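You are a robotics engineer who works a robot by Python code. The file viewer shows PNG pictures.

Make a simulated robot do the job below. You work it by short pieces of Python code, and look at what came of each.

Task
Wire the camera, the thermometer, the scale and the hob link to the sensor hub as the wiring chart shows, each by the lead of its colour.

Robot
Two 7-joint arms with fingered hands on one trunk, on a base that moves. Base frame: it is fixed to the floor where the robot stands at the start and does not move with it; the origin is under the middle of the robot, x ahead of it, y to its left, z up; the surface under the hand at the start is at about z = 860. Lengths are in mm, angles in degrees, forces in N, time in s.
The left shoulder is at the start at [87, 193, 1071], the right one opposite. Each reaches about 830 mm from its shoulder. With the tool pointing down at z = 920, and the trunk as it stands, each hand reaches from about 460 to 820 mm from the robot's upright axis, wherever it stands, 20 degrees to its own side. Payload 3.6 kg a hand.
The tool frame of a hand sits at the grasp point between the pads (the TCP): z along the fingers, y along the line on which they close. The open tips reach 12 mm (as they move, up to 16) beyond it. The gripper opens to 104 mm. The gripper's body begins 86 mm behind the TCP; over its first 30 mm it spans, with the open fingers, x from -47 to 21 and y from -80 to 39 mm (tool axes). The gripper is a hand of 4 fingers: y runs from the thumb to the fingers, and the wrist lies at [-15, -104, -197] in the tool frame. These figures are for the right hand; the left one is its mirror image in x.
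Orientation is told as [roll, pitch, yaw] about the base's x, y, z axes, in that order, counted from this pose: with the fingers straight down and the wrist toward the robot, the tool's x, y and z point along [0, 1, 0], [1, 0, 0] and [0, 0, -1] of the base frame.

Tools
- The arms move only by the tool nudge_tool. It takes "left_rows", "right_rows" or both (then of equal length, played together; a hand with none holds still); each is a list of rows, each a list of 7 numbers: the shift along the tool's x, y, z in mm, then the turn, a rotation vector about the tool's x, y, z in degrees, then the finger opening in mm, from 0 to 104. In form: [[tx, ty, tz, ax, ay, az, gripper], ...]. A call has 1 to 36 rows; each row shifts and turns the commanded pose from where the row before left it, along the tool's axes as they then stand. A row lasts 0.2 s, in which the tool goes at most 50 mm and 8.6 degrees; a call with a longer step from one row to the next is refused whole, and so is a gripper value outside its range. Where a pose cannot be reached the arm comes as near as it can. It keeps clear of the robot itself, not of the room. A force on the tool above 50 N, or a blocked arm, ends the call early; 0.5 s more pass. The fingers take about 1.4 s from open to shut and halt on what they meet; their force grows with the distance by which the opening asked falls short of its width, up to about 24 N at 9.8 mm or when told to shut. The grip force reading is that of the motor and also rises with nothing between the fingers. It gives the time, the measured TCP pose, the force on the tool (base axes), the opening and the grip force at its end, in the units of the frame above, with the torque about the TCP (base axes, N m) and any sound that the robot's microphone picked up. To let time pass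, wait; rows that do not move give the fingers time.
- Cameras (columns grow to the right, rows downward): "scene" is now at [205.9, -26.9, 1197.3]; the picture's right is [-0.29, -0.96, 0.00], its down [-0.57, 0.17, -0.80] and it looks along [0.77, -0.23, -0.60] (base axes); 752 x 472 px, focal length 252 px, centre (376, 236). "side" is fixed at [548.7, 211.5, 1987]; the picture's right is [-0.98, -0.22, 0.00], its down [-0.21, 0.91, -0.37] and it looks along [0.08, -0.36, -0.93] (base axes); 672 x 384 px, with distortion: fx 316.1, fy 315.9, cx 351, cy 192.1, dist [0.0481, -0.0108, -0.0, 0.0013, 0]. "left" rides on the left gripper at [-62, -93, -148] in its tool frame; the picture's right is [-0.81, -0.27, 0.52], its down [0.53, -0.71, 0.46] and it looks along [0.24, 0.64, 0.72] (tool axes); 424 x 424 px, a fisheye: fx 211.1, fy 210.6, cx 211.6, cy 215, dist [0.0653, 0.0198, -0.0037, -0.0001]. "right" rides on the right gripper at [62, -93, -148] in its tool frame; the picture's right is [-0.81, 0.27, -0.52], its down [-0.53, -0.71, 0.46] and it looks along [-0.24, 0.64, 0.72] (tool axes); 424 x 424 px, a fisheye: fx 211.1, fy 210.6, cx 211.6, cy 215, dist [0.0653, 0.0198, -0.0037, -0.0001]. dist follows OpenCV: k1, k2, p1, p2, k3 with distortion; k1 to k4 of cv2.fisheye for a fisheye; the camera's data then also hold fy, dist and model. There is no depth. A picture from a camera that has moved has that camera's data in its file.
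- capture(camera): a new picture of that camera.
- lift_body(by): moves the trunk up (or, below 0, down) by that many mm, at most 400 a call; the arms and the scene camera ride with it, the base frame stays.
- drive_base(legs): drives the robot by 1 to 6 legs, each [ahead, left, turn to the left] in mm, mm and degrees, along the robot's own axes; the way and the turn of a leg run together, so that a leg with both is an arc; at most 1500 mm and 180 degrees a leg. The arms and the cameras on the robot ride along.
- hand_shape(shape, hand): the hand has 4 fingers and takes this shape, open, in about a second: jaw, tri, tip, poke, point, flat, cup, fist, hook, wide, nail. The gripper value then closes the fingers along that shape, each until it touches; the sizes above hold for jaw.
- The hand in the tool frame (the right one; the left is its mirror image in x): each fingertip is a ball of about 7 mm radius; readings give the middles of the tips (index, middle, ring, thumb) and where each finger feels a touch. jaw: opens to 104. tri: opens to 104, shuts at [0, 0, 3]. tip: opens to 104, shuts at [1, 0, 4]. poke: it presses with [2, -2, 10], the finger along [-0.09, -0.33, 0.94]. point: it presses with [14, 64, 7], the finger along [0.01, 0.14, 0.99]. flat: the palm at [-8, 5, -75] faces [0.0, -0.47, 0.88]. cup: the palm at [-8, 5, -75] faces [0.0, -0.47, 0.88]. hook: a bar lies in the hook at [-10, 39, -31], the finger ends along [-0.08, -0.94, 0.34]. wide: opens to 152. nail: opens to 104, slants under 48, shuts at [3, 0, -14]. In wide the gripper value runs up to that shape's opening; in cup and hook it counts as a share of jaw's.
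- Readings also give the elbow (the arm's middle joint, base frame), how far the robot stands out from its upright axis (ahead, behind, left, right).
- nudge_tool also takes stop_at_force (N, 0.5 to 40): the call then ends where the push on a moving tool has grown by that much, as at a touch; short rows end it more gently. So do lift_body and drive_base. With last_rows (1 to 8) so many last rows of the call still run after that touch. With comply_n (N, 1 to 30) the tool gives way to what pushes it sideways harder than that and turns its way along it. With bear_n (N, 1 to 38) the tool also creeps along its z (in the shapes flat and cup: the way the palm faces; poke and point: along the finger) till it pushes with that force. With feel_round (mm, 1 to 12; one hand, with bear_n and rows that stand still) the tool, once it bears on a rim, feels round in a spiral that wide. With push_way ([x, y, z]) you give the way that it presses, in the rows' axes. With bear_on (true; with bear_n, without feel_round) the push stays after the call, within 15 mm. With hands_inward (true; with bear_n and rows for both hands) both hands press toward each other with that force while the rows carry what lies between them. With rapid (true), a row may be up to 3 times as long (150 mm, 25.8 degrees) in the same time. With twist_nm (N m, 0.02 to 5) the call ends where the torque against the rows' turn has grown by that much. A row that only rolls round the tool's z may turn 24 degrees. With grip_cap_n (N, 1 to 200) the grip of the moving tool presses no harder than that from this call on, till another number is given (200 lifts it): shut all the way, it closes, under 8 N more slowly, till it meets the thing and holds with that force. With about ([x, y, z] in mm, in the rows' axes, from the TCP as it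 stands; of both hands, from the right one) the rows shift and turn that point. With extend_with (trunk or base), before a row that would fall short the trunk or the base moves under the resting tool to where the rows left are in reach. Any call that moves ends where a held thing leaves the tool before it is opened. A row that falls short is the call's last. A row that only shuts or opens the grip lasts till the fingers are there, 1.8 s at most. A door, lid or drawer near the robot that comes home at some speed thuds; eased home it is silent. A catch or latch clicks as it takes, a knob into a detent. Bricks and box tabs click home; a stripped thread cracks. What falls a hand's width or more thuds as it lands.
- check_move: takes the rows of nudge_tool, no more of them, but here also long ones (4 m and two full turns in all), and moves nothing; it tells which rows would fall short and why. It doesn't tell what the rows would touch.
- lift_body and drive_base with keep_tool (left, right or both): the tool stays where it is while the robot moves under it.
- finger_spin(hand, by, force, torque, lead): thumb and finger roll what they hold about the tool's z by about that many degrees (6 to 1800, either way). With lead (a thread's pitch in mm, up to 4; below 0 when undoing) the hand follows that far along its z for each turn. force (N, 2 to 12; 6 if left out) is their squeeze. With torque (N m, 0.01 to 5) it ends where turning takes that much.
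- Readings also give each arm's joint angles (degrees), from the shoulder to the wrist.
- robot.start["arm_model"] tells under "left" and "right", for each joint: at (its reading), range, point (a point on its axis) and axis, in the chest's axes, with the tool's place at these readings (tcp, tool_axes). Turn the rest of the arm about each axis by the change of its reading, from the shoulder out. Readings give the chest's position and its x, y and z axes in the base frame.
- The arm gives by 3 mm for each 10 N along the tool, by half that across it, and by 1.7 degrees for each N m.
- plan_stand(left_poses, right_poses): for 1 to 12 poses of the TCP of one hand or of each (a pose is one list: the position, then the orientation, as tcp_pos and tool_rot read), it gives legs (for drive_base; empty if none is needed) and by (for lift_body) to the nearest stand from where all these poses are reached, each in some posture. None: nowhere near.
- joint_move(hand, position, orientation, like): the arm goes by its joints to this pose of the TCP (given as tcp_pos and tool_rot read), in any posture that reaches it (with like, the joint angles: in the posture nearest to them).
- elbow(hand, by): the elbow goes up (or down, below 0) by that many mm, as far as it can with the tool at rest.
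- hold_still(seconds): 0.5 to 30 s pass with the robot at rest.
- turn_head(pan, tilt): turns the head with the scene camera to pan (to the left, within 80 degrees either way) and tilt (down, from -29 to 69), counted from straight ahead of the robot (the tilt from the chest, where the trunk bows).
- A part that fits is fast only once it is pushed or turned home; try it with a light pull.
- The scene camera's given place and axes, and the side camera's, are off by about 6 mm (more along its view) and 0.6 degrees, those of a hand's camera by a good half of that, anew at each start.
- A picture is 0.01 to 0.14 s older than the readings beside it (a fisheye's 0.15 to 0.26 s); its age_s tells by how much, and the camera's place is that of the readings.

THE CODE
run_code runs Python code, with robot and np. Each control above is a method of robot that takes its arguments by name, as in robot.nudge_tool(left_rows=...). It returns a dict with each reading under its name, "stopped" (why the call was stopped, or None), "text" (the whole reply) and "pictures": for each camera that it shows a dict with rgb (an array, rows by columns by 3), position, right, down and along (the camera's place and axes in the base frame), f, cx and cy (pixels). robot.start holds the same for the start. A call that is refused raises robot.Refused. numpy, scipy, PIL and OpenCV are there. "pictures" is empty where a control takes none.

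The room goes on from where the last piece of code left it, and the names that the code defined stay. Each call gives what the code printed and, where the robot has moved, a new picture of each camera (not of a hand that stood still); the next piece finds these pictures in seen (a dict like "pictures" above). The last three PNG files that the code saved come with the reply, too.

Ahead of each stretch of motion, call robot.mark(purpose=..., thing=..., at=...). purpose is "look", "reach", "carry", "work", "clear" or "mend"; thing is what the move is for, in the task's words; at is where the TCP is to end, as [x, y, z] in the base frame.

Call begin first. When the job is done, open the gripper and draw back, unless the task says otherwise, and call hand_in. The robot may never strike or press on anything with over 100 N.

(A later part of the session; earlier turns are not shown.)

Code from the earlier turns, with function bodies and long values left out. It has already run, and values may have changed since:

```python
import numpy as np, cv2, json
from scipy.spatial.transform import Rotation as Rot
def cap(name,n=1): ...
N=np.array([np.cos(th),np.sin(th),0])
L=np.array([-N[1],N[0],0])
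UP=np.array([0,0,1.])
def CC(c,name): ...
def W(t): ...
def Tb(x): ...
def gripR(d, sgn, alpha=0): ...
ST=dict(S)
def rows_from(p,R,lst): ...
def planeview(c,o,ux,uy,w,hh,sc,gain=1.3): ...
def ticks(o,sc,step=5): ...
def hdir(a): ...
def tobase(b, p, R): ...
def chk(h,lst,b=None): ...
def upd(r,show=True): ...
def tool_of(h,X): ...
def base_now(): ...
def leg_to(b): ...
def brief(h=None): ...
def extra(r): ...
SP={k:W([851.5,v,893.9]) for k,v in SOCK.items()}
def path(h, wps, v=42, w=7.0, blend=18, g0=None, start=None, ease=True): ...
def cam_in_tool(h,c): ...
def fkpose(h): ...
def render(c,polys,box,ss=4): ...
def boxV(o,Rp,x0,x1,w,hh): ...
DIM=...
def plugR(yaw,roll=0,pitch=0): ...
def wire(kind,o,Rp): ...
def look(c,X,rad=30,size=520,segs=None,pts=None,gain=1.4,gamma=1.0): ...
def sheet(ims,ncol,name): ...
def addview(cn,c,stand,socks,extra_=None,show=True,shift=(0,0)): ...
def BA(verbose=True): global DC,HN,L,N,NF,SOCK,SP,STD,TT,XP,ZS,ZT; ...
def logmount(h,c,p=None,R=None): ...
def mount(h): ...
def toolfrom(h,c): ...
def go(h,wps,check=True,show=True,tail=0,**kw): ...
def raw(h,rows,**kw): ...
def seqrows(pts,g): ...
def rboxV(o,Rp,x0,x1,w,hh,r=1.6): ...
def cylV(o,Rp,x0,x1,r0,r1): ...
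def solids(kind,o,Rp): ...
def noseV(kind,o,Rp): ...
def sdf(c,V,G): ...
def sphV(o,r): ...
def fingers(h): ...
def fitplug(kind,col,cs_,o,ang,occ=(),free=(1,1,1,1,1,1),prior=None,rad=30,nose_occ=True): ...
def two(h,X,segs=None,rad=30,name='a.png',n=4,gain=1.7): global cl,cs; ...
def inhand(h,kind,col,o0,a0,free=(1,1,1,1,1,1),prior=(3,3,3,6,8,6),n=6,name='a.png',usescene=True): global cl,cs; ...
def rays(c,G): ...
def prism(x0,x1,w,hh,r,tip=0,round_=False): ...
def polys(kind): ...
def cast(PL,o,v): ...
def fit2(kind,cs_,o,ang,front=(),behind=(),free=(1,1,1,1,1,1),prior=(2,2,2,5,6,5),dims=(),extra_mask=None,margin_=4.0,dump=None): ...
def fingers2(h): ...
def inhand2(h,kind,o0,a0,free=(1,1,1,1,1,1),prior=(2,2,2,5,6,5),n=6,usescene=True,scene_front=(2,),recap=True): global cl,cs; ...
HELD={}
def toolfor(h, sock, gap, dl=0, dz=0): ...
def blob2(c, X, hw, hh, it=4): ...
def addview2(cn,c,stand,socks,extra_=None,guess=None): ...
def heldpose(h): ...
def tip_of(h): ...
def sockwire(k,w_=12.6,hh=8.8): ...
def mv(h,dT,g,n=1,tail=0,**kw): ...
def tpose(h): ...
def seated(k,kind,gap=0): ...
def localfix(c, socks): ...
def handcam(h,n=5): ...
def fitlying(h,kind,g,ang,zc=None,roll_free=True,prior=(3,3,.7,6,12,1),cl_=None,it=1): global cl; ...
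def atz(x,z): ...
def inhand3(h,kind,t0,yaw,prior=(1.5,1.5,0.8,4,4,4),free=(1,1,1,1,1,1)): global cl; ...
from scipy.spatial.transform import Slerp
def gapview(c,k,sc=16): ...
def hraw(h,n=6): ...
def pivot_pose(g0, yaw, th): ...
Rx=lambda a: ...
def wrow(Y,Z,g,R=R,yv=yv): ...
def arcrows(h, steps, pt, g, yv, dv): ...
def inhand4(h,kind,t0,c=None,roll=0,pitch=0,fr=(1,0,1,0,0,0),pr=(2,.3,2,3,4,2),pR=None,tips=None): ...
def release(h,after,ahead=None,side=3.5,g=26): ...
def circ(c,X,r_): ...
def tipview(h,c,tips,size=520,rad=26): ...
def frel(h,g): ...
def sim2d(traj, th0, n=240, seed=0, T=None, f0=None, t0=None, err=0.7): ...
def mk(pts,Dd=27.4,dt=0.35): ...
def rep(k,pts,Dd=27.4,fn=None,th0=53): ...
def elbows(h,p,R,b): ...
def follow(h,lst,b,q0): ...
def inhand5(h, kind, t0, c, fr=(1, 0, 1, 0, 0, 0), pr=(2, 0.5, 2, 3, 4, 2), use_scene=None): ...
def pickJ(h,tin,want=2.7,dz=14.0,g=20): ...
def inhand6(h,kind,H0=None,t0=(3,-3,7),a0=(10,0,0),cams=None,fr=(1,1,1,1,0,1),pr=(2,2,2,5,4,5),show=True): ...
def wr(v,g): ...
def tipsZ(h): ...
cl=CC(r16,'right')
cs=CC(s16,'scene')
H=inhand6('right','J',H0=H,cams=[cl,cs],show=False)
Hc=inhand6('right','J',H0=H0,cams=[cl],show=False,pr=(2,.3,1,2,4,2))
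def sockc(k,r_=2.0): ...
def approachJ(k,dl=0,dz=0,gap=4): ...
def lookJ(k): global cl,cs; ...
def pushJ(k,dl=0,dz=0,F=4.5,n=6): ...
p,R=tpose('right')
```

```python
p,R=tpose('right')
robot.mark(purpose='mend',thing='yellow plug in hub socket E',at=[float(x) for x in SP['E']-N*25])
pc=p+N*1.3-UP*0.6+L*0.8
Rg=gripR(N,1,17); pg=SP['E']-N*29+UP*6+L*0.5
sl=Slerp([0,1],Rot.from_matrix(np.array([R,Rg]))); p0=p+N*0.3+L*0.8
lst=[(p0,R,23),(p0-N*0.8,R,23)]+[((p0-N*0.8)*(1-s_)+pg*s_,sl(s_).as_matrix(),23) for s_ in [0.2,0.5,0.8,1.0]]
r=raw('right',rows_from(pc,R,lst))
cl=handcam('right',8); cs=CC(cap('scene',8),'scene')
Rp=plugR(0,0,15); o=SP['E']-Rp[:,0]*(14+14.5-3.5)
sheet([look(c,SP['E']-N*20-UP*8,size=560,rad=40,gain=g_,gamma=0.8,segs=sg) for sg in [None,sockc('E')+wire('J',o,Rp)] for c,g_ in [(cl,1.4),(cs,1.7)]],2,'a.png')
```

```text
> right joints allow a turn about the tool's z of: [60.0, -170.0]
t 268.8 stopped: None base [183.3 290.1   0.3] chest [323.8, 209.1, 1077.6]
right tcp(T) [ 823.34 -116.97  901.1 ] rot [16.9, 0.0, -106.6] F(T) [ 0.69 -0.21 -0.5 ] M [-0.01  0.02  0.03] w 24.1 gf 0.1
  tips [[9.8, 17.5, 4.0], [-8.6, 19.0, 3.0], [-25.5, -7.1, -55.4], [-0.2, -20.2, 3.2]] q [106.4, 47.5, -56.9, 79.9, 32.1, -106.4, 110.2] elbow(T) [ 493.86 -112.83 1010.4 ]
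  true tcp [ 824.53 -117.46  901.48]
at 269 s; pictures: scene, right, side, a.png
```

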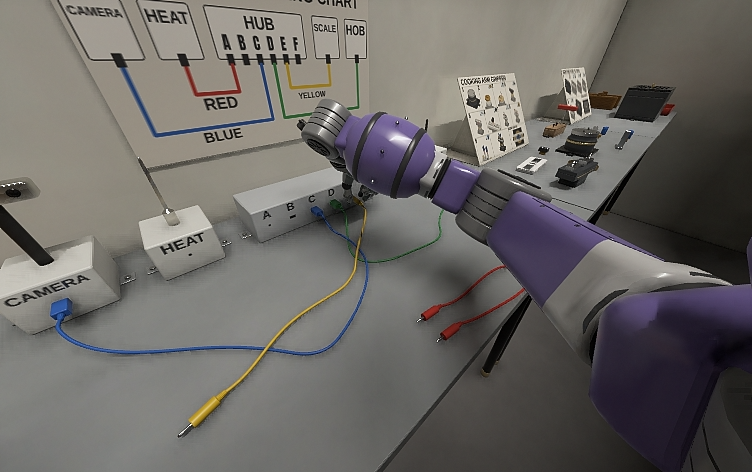

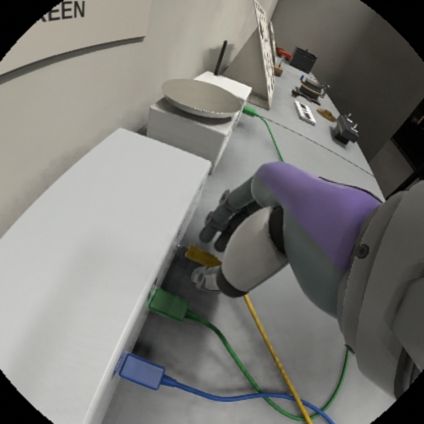

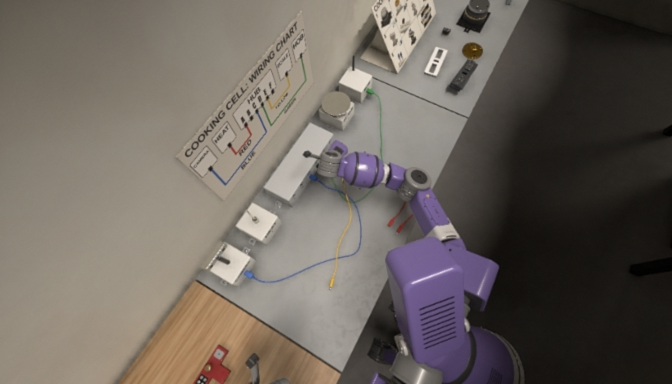

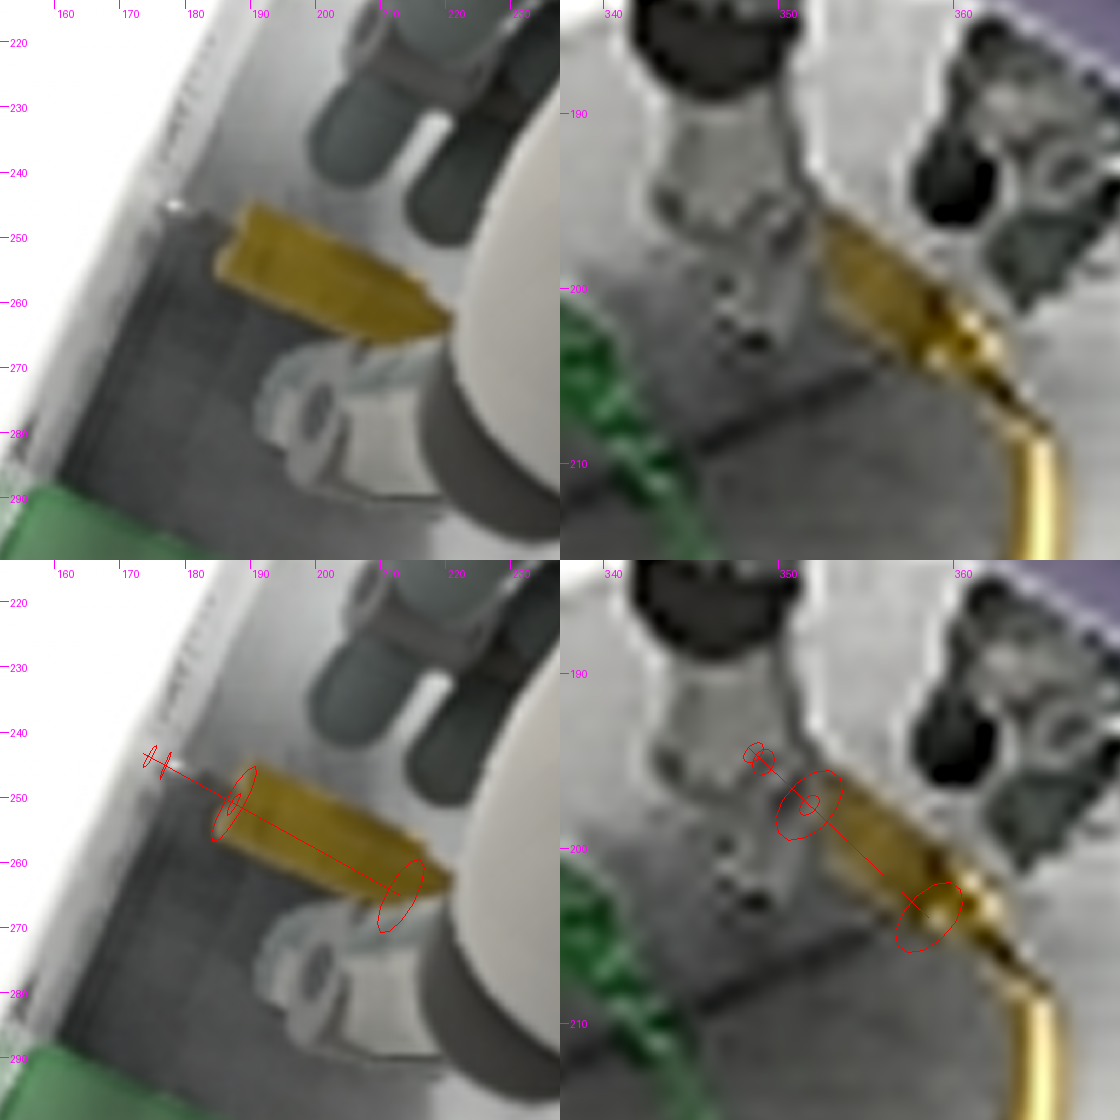

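```python
import inspect
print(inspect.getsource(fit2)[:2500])
print(DIM)
brief('right')
cs=CC(cap('scene',10),'scene'); cl=handcam('right',8)
sheet([look(c,SP['E']-N*20,size=600,rad=40,gain=g_,gamma=0.8) for c,g_ in [(cl,1.4),(cs,1.9)]],2,'a.png')
```

```text
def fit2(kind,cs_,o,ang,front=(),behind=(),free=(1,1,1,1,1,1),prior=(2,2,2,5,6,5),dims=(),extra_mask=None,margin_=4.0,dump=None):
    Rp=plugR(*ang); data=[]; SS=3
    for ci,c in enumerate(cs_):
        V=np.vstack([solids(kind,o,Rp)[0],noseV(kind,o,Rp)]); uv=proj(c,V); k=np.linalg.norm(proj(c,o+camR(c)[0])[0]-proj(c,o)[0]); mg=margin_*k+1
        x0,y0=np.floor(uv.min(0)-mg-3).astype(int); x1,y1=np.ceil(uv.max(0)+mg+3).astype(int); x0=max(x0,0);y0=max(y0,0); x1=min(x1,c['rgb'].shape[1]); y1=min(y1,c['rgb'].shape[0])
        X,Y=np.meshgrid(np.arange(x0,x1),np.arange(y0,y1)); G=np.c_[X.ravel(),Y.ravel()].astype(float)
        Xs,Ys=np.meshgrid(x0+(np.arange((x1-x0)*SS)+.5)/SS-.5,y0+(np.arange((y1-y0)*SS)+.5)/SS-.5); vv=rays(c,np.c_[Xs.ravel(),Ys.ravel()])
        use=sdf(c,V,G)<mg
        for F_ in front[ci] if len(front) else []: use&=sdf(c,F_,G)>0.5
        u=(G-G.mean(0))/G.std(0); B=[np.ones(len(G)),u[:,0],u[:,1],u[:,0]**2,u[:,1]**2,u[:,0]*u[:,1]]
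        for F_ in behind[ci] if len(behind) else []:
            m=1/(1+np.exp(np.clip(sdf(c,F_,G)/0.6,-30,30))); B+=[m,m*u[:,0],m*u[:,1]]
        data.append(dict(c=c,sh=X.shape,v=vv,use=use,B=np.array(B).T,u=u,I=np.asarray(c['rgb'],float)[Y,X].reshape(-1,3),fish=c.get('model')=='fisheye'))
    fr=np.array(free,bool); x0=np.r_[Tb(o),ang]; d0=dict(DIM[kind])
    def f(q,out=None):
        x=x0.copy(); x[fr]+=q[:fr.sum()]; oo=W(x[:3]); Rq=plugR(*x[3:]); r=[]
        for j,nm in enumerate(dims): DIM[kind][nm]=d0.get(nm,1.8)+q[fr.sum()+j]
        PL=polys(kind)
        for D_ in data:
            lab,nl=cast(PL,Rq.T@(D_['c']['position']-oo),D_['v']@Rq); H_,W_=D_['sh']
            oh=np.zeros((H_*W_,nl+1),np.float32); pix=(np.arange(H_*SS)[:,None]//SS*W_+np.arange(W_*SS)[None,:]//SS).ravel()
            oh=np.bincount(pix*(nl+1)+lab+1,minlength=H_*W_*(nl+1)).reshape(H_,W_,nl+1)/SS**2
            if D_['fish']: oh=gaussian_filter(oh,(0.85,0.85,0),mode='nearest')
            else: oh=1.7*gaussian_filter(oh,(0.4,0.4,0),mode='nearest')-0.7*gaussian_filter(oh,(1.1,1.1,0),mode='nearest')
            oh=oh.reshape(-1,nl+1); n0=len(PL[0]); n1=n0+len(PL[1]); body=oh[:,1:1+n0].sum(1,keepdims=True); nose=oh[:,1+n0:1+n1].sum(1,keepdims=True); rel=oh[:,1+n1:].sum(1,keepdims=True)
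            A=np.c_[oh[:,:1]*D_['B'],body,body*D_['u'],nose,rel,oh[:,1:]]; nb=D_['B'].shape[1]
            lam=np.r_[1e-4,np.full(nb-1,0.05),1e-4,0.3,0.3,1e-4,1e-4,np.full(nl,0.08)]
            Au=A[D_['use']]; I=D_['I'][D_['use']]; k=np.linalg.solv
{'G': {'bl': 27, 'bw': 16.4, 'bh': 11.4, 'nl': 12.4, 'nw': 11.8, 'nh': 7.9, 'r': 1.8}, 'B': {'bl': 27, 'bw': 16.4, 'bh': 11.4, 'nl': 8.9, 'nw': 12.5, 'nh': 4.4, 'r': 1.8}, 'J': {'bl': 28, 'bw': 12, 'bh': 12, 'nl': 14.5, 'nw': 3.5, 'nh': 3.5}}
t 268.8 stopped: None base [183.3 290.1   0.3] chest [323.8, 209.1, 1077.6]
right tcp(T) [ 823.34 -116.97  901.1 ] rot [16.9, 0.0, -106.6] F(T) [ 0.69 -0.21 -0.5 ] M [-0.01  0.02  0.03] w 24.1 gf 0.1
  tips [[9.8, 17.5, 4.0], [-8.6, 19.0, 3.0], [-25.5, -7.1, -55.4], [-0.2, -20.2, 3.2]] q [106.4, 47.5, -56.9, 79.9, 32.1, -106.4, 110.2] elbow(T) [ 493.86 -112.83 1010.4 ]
at 269 s; pictures: a.png
```

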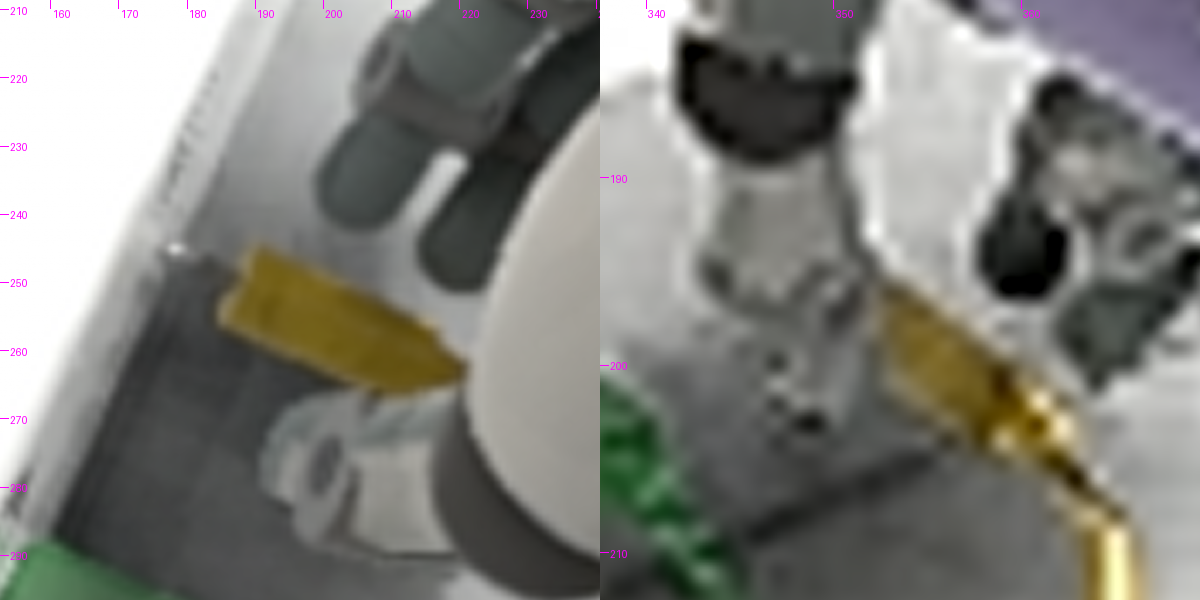

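```python
p,R=tpose('right'); F=fingers2('right')
res=[]
for a0 in ([0,0,6],[3,0,12]):
    Rp=plugR(*a0); o=SP['E']-Rp[:,0]*25; a=list(a0)
    for i in range(3):
        o,a,cst,_=fit2('J',[cl,cs],o,a,front=[[F[2]],[F[2]]],behind=[F[:2],F[:2]],free=(1,1,1,1,0,1),prior=(3,3,3,8,1,8),dump='b.png')
    Rp=plugR(*a); tip=o+Rp[:,0]*28.5
    s=(SP['E']-o)@N/(Rp[:,0]@N)
    print(Tb(o-SP['E']),a,cst,'tip',Tb(tip-SP['E']),'cross',Tb(o+Rp[:,0]*s-SP['E']))
sheet([look(c,SP['E']-N*20,size=600,rad=34,gain=g_,gamma=0.8,segs=sockc('E')+wire('J',o,Rp)) for c,g_ in [(cl,1.4),(cs,1.9)]],2,'a.png')
tipsZ('right')
```

```text
[-24.1    0.09  -2.51] [ 3.93  0.   13.56] 800.040119676085 tip [3.54 1.99 4.17] cross [0.   1.75 3.32]
[-24.02  -1.09  -4.59] [ 6.22  0.   17.06] 699.0228207063392 tip [3.07 1.86 3.77] cross [0.   1.53 2.82]
tips [[835.0, -135.0, 900.5], [817.1, -136.4, 896.1], [825.3, -97.3, 898.4]]
at 269 s; pictures: b.png, a.png
```

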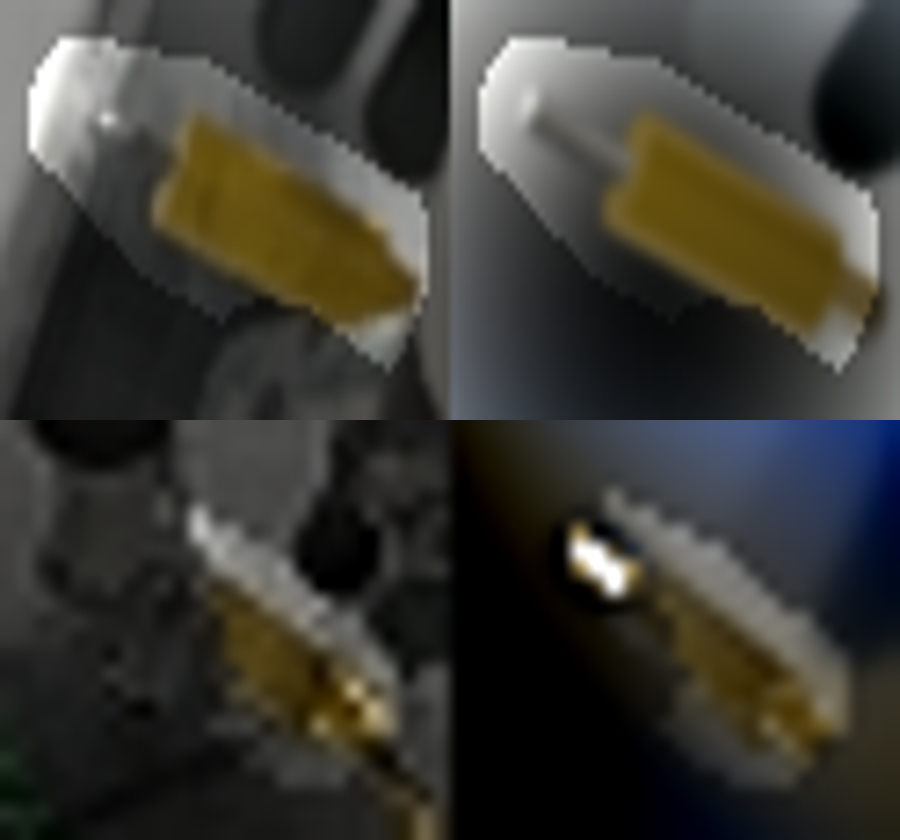

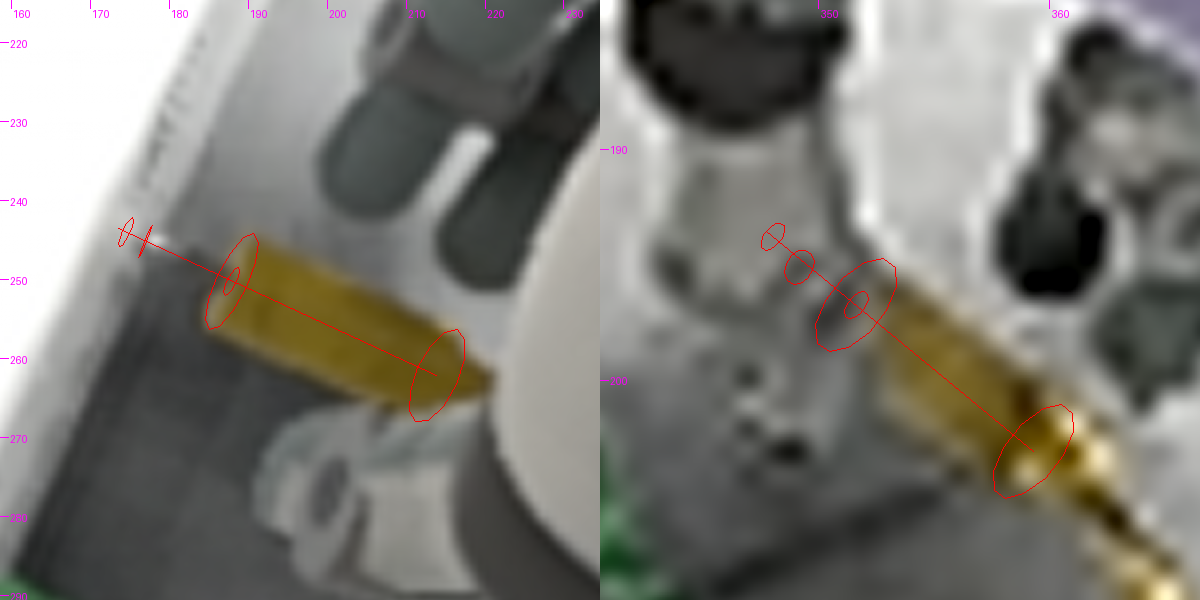

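```python
def costat(kind,cams,o,a,front,behind):
    # cost with a tiny free parameter
    o2,a2,cst,_=fit2(kind,cams,o,a,front=front,behind=behind,free=(1,0,0,1,0,0),prior=(3,3,3,8,1,8))
    return o2,a2,cst
for pit in (4,8,12,16,20):
    yaw=3; s=24.8
    for it in range(2):
        Rp=plugR(yaw,0,pit); o=SP['E']-Rp[:,0]*s
        o2,a2,cst,_=fit2('J',[cl],o,[yaw,0,pit],front=[[F[2]]],behind=[F[:2]],free=(1,1,0,1,0,0),prior=(3,3,3,8,1,8))
        Rp=plugR(*a2); s=(SP['E']-o2)@N/(Rp[:,0]@N); cr=Tb(o2+Rp[:,0]*s-SP['E'])
        yaw=np.degrees(np.arctan2(-Tb(o2-SP['E'])[1],-Tb(o2-SP['E'])[0]))
    print(pit,Tb(o2-SP['E']),np.round(a2,1),round(cst),'cross',cr,'yaw by pivot',round(yaw,1))
ims=[]
for pit,yaw in ((6,-1),(12,3),(18,7)):
    Rp=plugR(yaw,0,pit); o=SP['E']-Rp[:,0]*24.8
    ims+=[look(c,SP['E']-N*22,size=450,rad=30,gain=g_,gamma=0.8,segs=sockc('E')+wire('J',o,Rp)) for c,g_ in [(cl,1.4),(cs,1.9)]]
sheet(ims,2,'a.png')
```

```text
4 [-24.16   0.53  -1.69] [-1.7  0.   4. ] 772 cross [-0.  -0.2  0. ] yaw by pivot -1.3
8 [-24.01  -0.42  -3.38] [1.1 0.  8. ] 728 cross [-0.    0.03 -0.01] yaw by pivot 1.0
12 [-24.09  -1.38  -5.14] [ 3.1  0.  12. ] 650 cross [ 0.   -0.07 -0.01] yaw by pivot 3.3
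16 [-24.03  -2.28  -6.94] [ 5.9  0.  16. ] 580 cross [-0.    0.19 -0.01] yaw by pivot 5.4
20 [-24.1   -3.4   -8.87] [ 8.7  0.  20. ] 488 cross [0.   0.27 0.01] yaw by pivot 8.0
at 269 s; pictures: a.png
```

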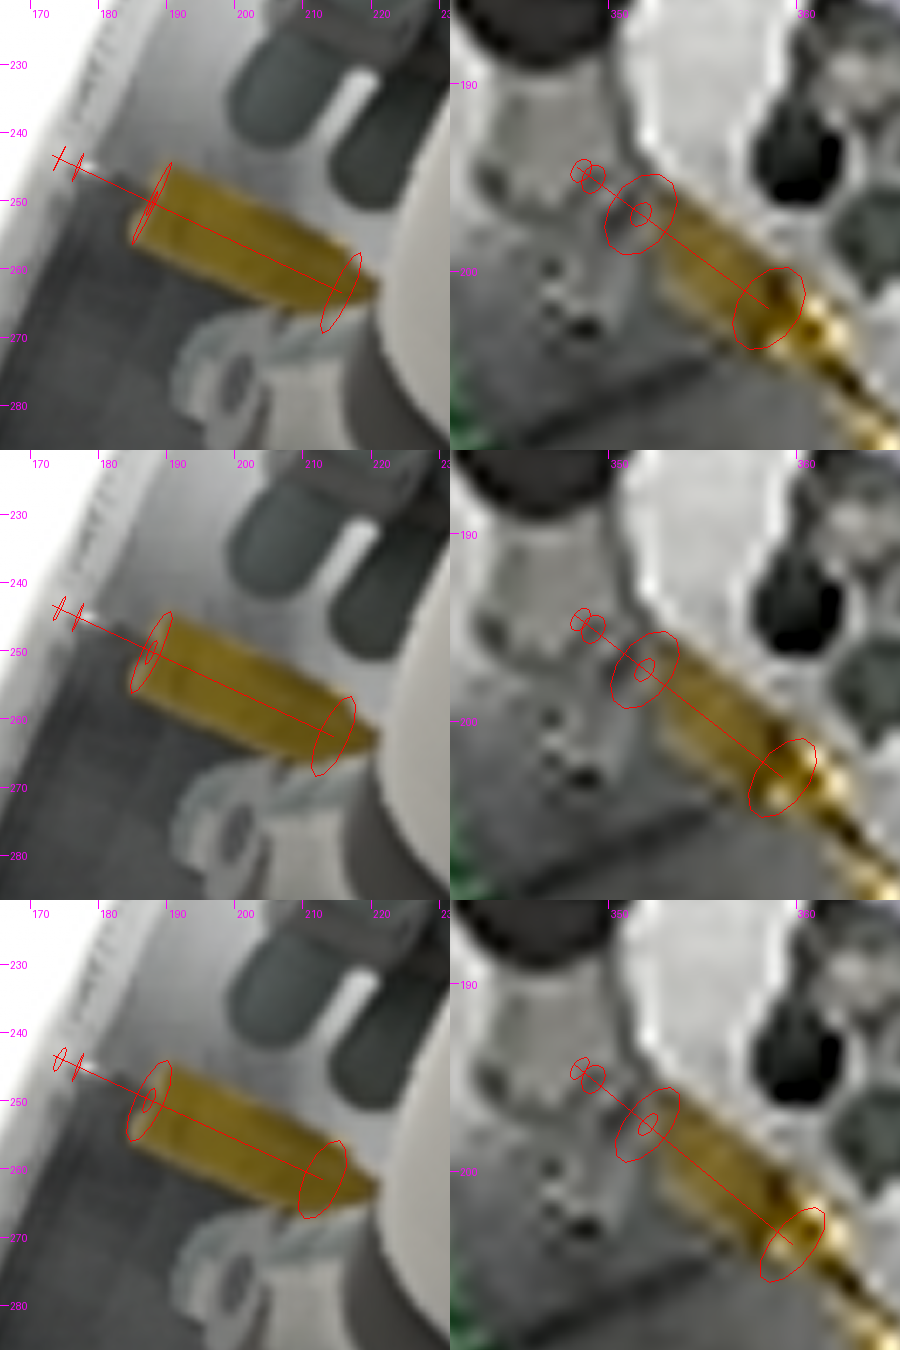

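```python
Rg=gripR(N,1,16); cE=SP['E']+W([-24.1,-0.9,-5.1])-W([0,0,0])
pg=cE-Rg@np.array([2.7,-1,3.5]); print(Tb(pg))
robot.mark(purpose='mend',thing='yellow lead, plug at hub E',at=[float(x) for x in pg])
r=go('right',[(pg,Rg,20)],v=8,tail=2,stop_at_force=3)
tipsZ('right')
cs=CC(cap('scene',10),'scene'); cl=handcam('right',8)
Rp=plugR(3.3,0,12); o=SP['E']-Rp[:,0]*24.7
sheet([look(c,SP['E']-N*22,size=550,rad=32,gain=g_,gamma=0.8,segs=sg) for sg in (None,sockc('E')+wire('J',o,Rp)) for c,g_ in [(cl,1.4),(cs,1.9)]],2,'a.png')
```

```text
[ 826.52 -119.8   893.19]
  > left_mean force: [-0.2, -0.21, -0.18]
  > right_mean force: [-0.27, -0.36, 0.22]
  > right joints allow a turn about the tool's z of: [50.0, -170.0]
t 269.9 stopped: None base [183.3 290.1   0.3] chest [323.8, 209.1, 1077.6]
right tcp(T) [ 826.41 -119.61  892.4 ] rot [16.1, 0.0, -106.1] F(T) [ 0.62 -0.34  0.7 ] M [ 0.04 -0.02 -0.01] w 20.4 gf 0.0
  tips [[9.3, 17.4, 3.8], [-9.4, 16.9, 3.9], [-25.5, -7.1, -55.4], [-0.1, -17.9, 2.5]] q [105.9, 47.2, -57.1, 78.5, 31.9, -105.2, 109.2] elbow(T) [ 493.53 -108.87 1009.5 ]
  true tcp [ 826.96 -119.99  892.97] err [ 0.44 -0.19 -0.23] rot err [ 0.03 -0.08  0.31]
tips [[837.0, -137.3, 891.9], [819.1, -136.9, 886.6], [827.5, -102.1, 890.5]]
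at 270 s; pictures: scene, right, side, a.png
```

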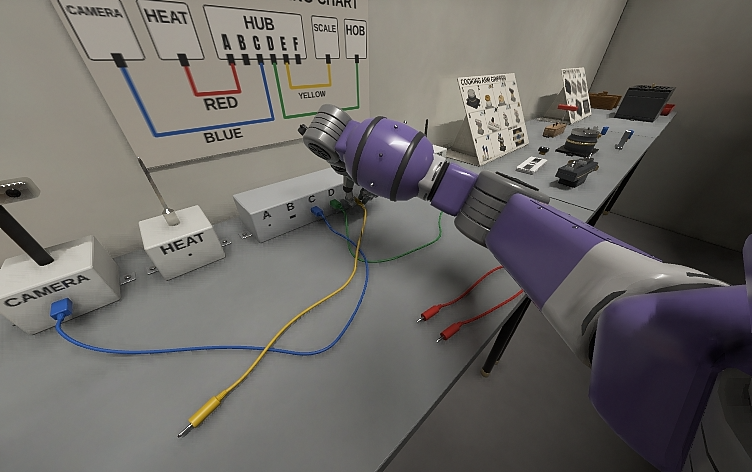

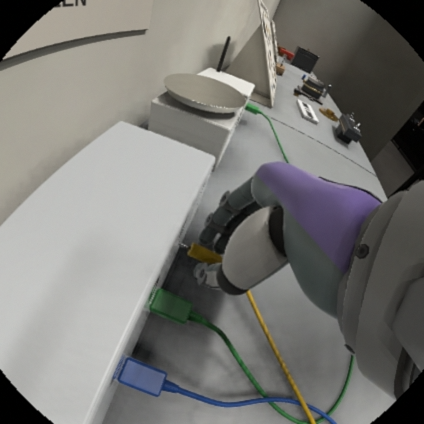

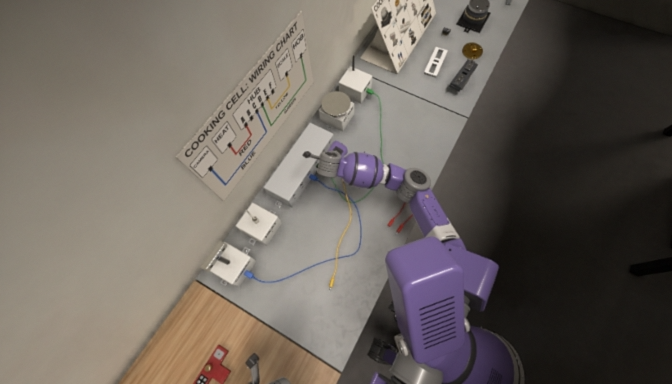

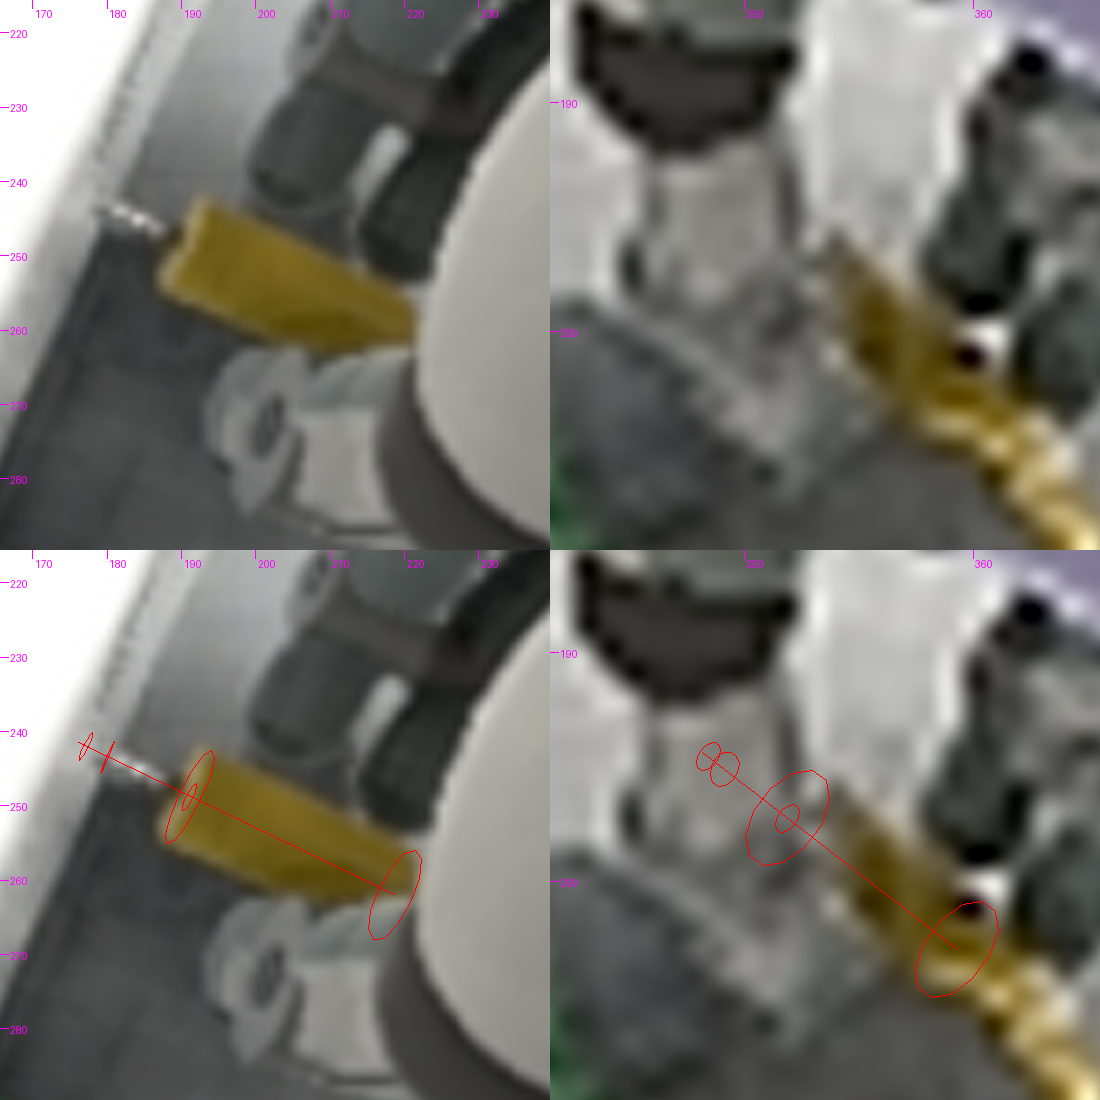

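```python
print([ (k,ST[k]) for k in ST if 'touch' in k or 'feel' in k]); print(r['text'][:1500])
F=fingers2('right')
ims=[]
for pit in (6,12,18):
    yaw=6; s=24.8
    for it in range(2):
        Rp=plugR(yaw,0,pit); o=SP['E']-Rp[:,0]*s
        o2,a2,cst,_=fit2('J',[cl],o,[yaw,0,pit],front=[[F[2]]],behind=[F[:2]],free=(1,1,0,1,0,0),prior=(3,3,3,8,1,8))
        Rp=plugR(*a2); s=(SP['E']-o2)@N/(Rp[:,0]@N); cr=Tb(o2+Rp[:,0]*s-SP['E'])
        yaw=np.degrees(np.arctan2(-Tb(o2-SP['E'])[1],-Tb(o2-SP['E'])[0]))
    print(pit,Tb(o2-SP['E']),np.round(a2,1),round(cst),'cross',cr,'yaw by pivot',round(yaw,1))
    ims+=[look(c,SP['E']-N*22,size=450,rad=34,gain=g_,gamma=0.8,segs=sockc('E')+wire('J',o2,Rp)) for c,g_ in [(cl,1.4),(cs,1.9)]]
sheet(ims,2,'a.png')
```

```text
[('left_touch', [[-7.3, 8.0, 4.4], [9.6, 7.9, 2.9], None, [1.8, -9.4, 2.5]]), ('the left tool went since the first touch', [2.3, 0.2, 1.1]), ('right_touch', [[8.1, 3.7, 7.0], None, None, [1.0, -1.0, 6.0]])]
time: 269.9
left_tcp_pos: [779.3, 419.6, 1069.5]
left_tool_rot: [-12.4, -0.2, 48.2]
left_wrist_force: [0.6, 0.3, 0.2]
left_mean force: [-0.2, -0.21, -0.18]
left_wrist_torque: [0.01, 0.0, 0.03]
left_width: 25.2
left_grip_force: 0.0
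left_shape: tri
left_fingertips: [[-9.2, 20.2, 4.3], [8.9, 19.7, 4.5], [24.4, -7.4, -55.4], [0.4, -21.2, 3.2]]
left_joint angles: [162.7, 70.1, -92.7, 124.0, 78.9, -115.9, 110.8]
left_elbow: [573.2, 633.5, 1148.4]
right_tcp_pos: [759.0, -348.1, 892.4]
right_tool_rot: [16.1, 0.0, -106.1]
right_wrist_force: [0.5, -0.5, 0.7]
right_mean force: [-0.27, -0.36, 0.22]
right_wrist_torque: [0.03, -0.03, -0.01]
right_width: 20.4
right_grip_force: 0.0
right_shape: tri
right_fingertips: [[9.3, 17.4, 3.8], [-9.4, 16.9, 3.9], [-25.5, -7.1, -55.4], [-0.1, -17.9, 2.5]]
right_joint angles: [105.9, 47.2, -57.1, 78.5, 31.9, -105.2, 109.2]
right_elbow: [442.7, -243.8, 1009.5]
right joints allow a turn about the tool's z of: [50.0, -170.0]
trunk travel left (down, up): [-296.0, 240.0]
robot x, y, heading: [257.7, 226.5, -16.1]
stands out: [675.0, 285.0, 542.0, 479.0]
chest position: [323.8, 209.1, 1077.6]
chest axes: [[0.7919, -0.2298, -0.5658], [0.2787, 0.9604, 0.0], [0.5434, -0.1577, 0.8245]]
head pan, tilt: [-42.0, 36.0]
6 [-23.16  -0.66  -2.45] [3.6 0.  6. ] 964 cross [ 0.    0.8  -0.01] yaw by pivot 1.6
12 [-23.05  -2.04  -4.96] [ 7.3  0.  12. ] 896 cross [-0.    0.91 -0.02] yaw by pivot 5.1
18 [-23.05  -3.51  -7.65] [10.9  0.  18. ] 846 cross [-0.    0.92 -0.03] yaw by pivot 8.7
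at 270 s; pictures: a.png
```

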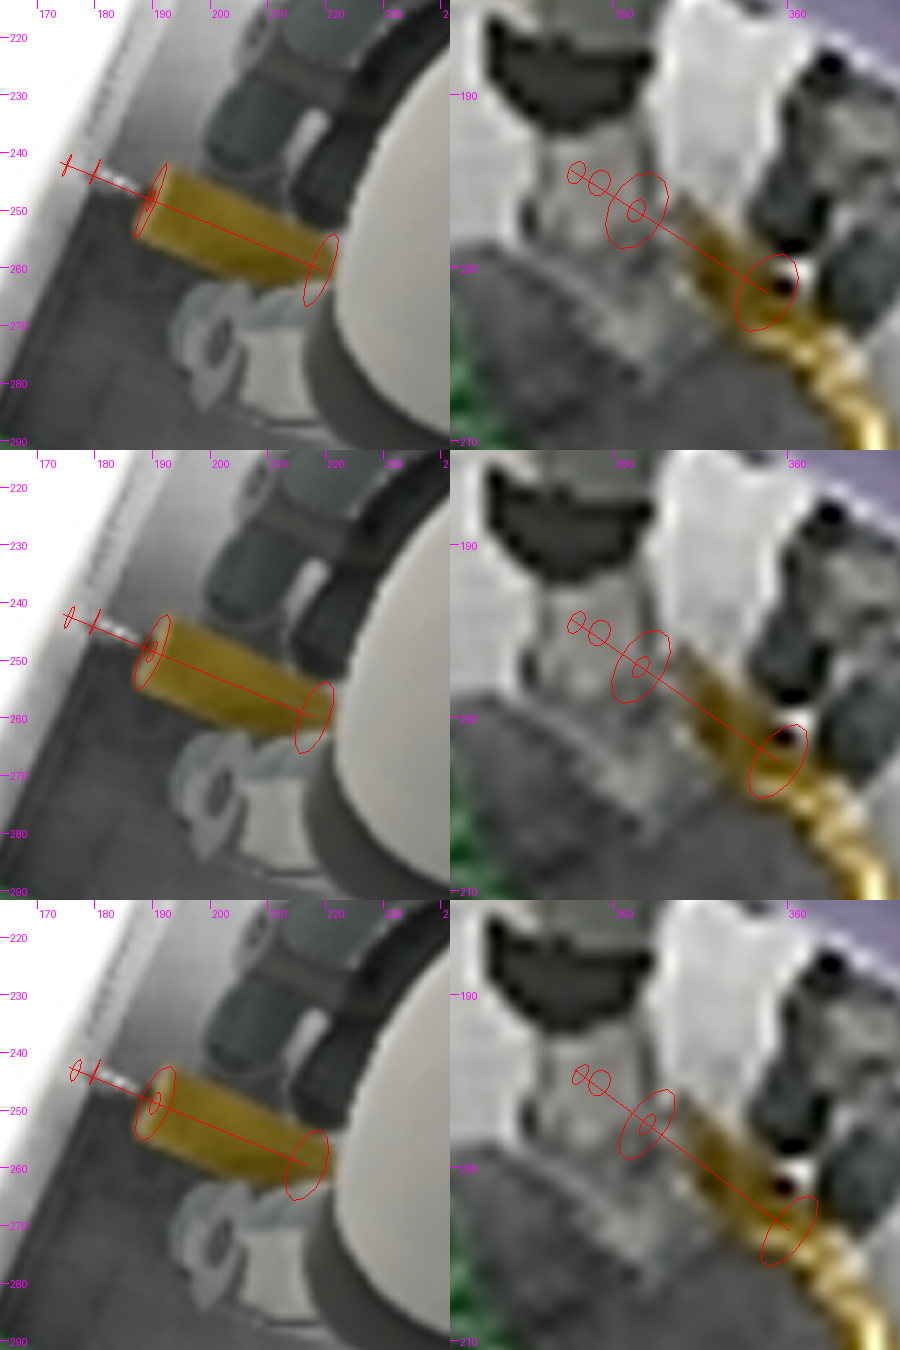

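```python
p,R=tpose('right')
r=raw('right',[wr(N*0.9-UP*0.4,15),[0,0,0,0,0,0,10],[0,0,0,0,0,0,4],[0]*7,[0]*7],grip_cap_n=200)
print([l for l in r['text'].split('\n') if 'touch' in l or 'heard' in l])
cs=CC(cap('scene',10),'scene'); cl=handcam('right',8)
sheet([look(c,SP['E']-N*22,size=550,rad=32,gain=g_,gamma=0.8,segs=sg) for sg in (None,) for c,g_ in [(cl,1.4),(cs,1.9)]],2,'a.png')
```

```text
> left_mean force: [-0.15, 0.21, -0.05]
  > right_mean force: [0.33, 1.08, 0.25]
  > right_touch: [[8.1, 5.3, 2.2], [-9.0, 7.6, 1.1], -, [-0.1, -5.3, 1.2]]
  > right joints allow a turn about the tool's z of: [50.0, -170.0]
t 271.7 stopped: None base [183.3 290.1   0.3] chest [323.8, 209.2, 1077.6]
right tcp(T) [ 828.12 -120.46  891.7 ] rot [16.1, 0.0, -106.0] F(T) [0.19 0.78 0.3 ] M [ 0.02 -0.    0.01] w 11.7 gf 24.1
  tips [[8.4, 11.0, 2.3], [-9.1, 11.2, 2.8], [-24.5, -5.5, -63.9], [0.5, -9.0, 1.3]] q [105.8, 47.1, -57.1, 78.3, 31.9, -105.0, 109.2] elbow(T) [ 493.53 -108.87 1009.5 ]
  true tcp [ 827.81 -120.26  891.95]
['right_touch: [[8.1, 5.3, 2.2], [-9.0, 7.6, 1.1], -, [-0.1, -5.3, 1.2]]']
at 272 s; pictures: scene, right, side, a.png
```

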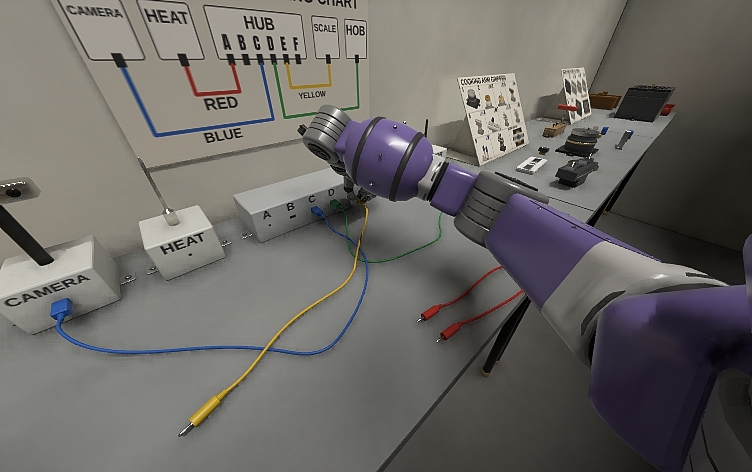

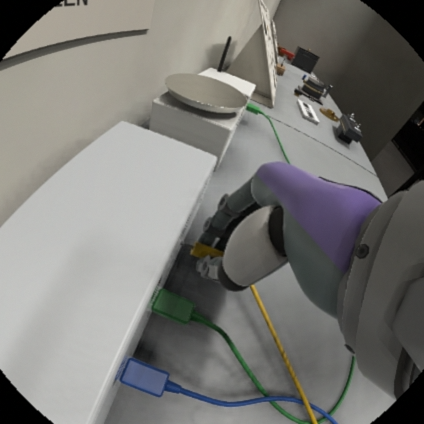

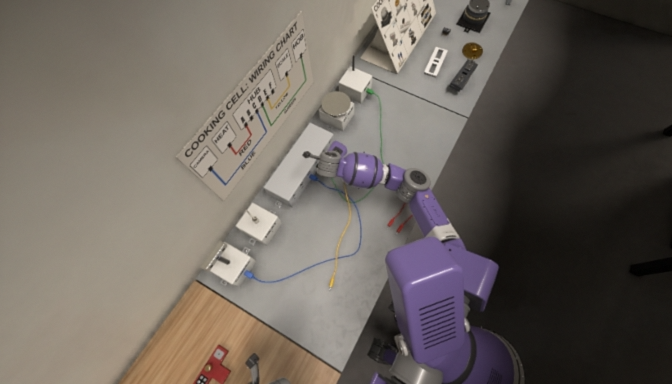

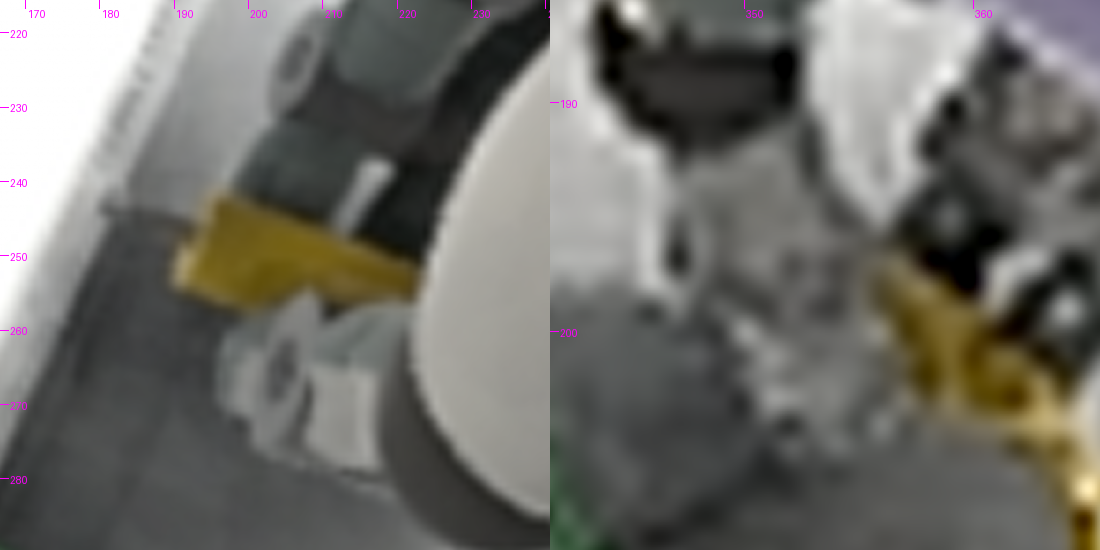

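```python
p,R=tpose('right'); F=fingers2('right')
ims=[]
for pit in (6,10,14):
    yaw=7; s=25.5
    for it in range(2):
        Rp=plugR(yaw,0,pit); o=SP['E']-Rp[:,0]*s
        o2,a2,cst,_=fit2('J',[cl],o,[yaw,0,pit],front=[[F[2]]],behind=[F[:2]],free=(1,1,0,1,0,0),prior=(3,3,3,8,1,8))
        Rp=plugR(*a2); s=(SP['E']-o2)@N/(Rp[:,0]@N); cr=Tb(o2+Rp[:,0]*s-SP['E'])
        yaw=np.degrees(np.arctan2(-Tb(o2-SP['E'])[1],-Tb(o2-SP['E'])[0]))
    print(pit,Tb(o2-SP['E']),np.round(a2,1),round(cst),'cross',cr,'yaw by pivot',round(yaw,1),'in tool',(R.T@(o2-p)).round(2),(R.T@Rp[:,0]).round(3))
    ims+=[look(c,SP['E']-N*22,size=450,rad=34,gain=g_,gamma=0.8,segs=sockc('E')+wire('J',o2,Rp)) for c,g_ in [(cl,1.4),(cs,1.9)]]
sheet(ims,2,'a.png')
```

```text
6 [-23.11  -4.    -2.46] [12.6  0.   6. ] 876 cross [-0.    1.17  0.03] yaw by pivot 9.8 in tool [ 3.47  1.66 -0.3 ] [ 0.96 -0.21  0.17]
10 [-23.09  -5.09  -4.21] [14.4  0.  10. ] 799 cross [ 0.    0.83 -0.01] yaw by pivot 12.4 in tool [3.   2.75 1.38] [ 0.97 -0.24  0.1 ]
14 [-23.22  -6.13  -6.02] [16.4  0.  14. ] 720 cross [-0.    0.72  0.02] yaw by pivot 14.8 in tool [2.36 3.79 3.08] [ 0.96 -0.27  0.03]
at 272 s; pictures: a.png
```

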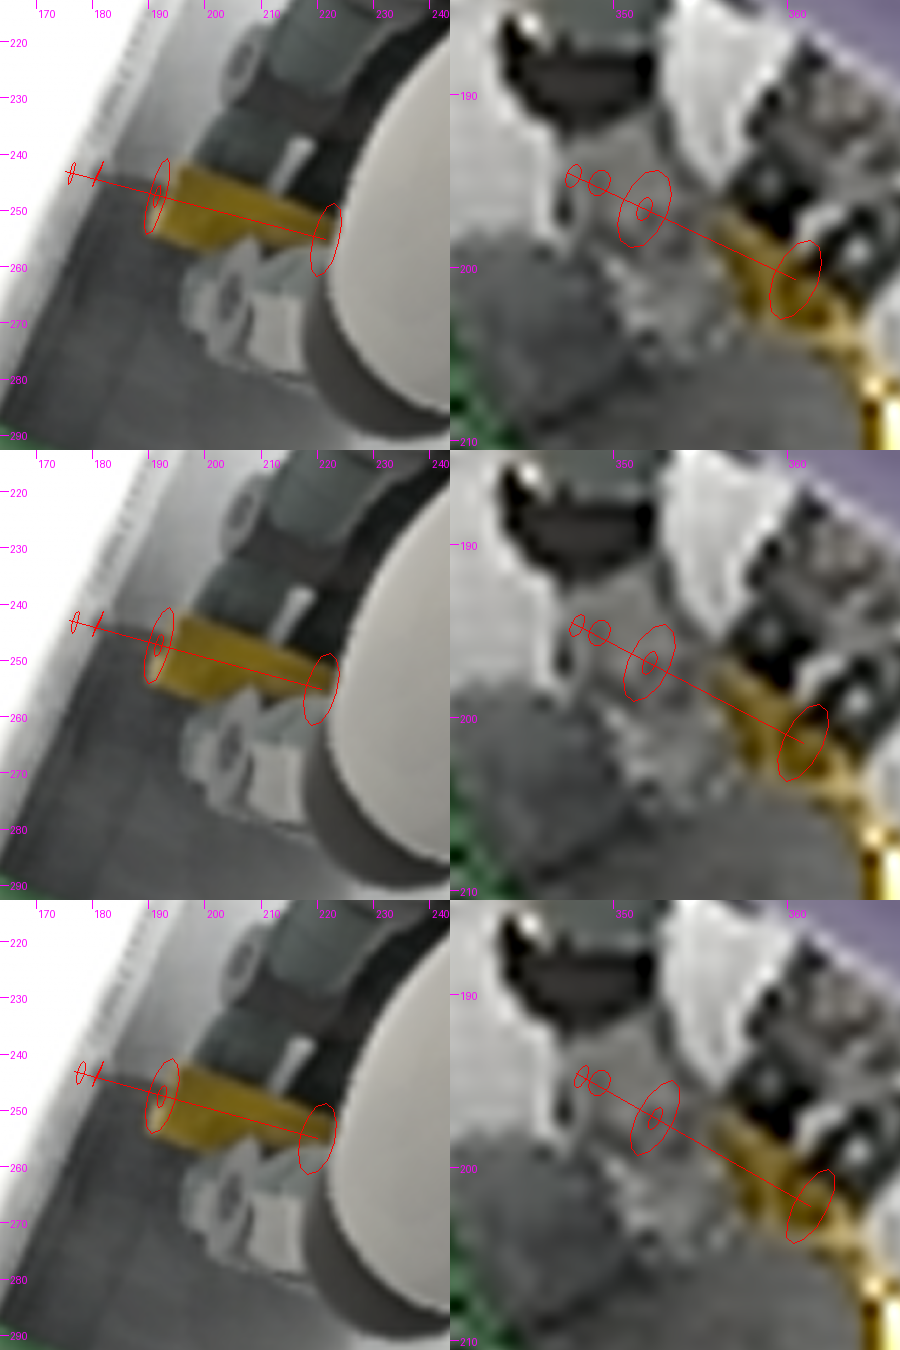

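```python
p,R=tpose('right')
t=np.array([2.2,1.1,0.3]); o=p+R@t; d=SP['E']-o; s=np.linalg.norm(d); d/=s; dT=Tb(d)
yaw=np.degrees(np.arctan2(dT[1],dT[0])); pit=np.degrees(np.arcsin(dT[2])); print(s,yaw,pit)
Rp=plugR(yaw,0,pit); HELD['right']=(t,R.T@Rp,'J')
p2,R2=toolfor('right','E',s-28.5-0.3); print(Tb(p2),Tb(R2[:,2]))
robot.mark(purpose='work',thing='yellow lead, plug into hub E',at=[float(x) for x in toolfor('right','E',-14.5)[0]])
r=go('right',[(p2,R2,0)],v=8,w=10,tail=3)
print([l for l in r['text'].split('\n') if 'touch' in l or 'heard' in l])
lookJ('E')
```

```text
24.649165533037472 8.120774881752801 7.919720370730019
[ 827.78 -116.51  895.63] [ 0.14 -0.04 -0.99]
  > left_mean force: [0.16, -0.27, -0.22]
  > right_mean force: [-0.09, 1.37, 0.21]
  > right_touch: [[8.3, 5.8, 1.9], [-8.8, 8.2, 1.0], -, [-0.2, -5.0, 0.7]]
  > right joints allow a turn about the tool's z of: [30.0, -170.0]
t 273.0 stopped: None base [183.3 290.1   0.3] chest [323.9, 209.2, 1077.6]
right tcp(T) [ 826.69 -115.25  896.8 ] rot [8.0, -0.9, -114.4] F(T) [-0.57  0.87  0.2 ] M [-0.01 -0.02  0.02] w 11.2 gf 23.4
  tips [[8.4, 11.0, 2.3], [-9.1, 11.2, 2.8], [-25.1, -5.1, -64.8], [0.5, -9.0, 1.3]] q [111.4, 38.4, -59.3, 63.5, 30.1, -112.6, 107.1] elbow(T) [ 527.67  -74.01 1022.9 ]
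  true tcp [ 826.69 -115.6   896.77] err [-1.09  0.92  1.14] rot err [ 0.23  0.27 -0.36]
['right_touch: [[8.3, 5.8, 1.9], [-8.8, 8.2, 1.0], -, [-0.2, -5.0, 0.7]]']
tip [3.05 0.72 0.99]
at 273 s; pictures: scene, right, side, a.png
```

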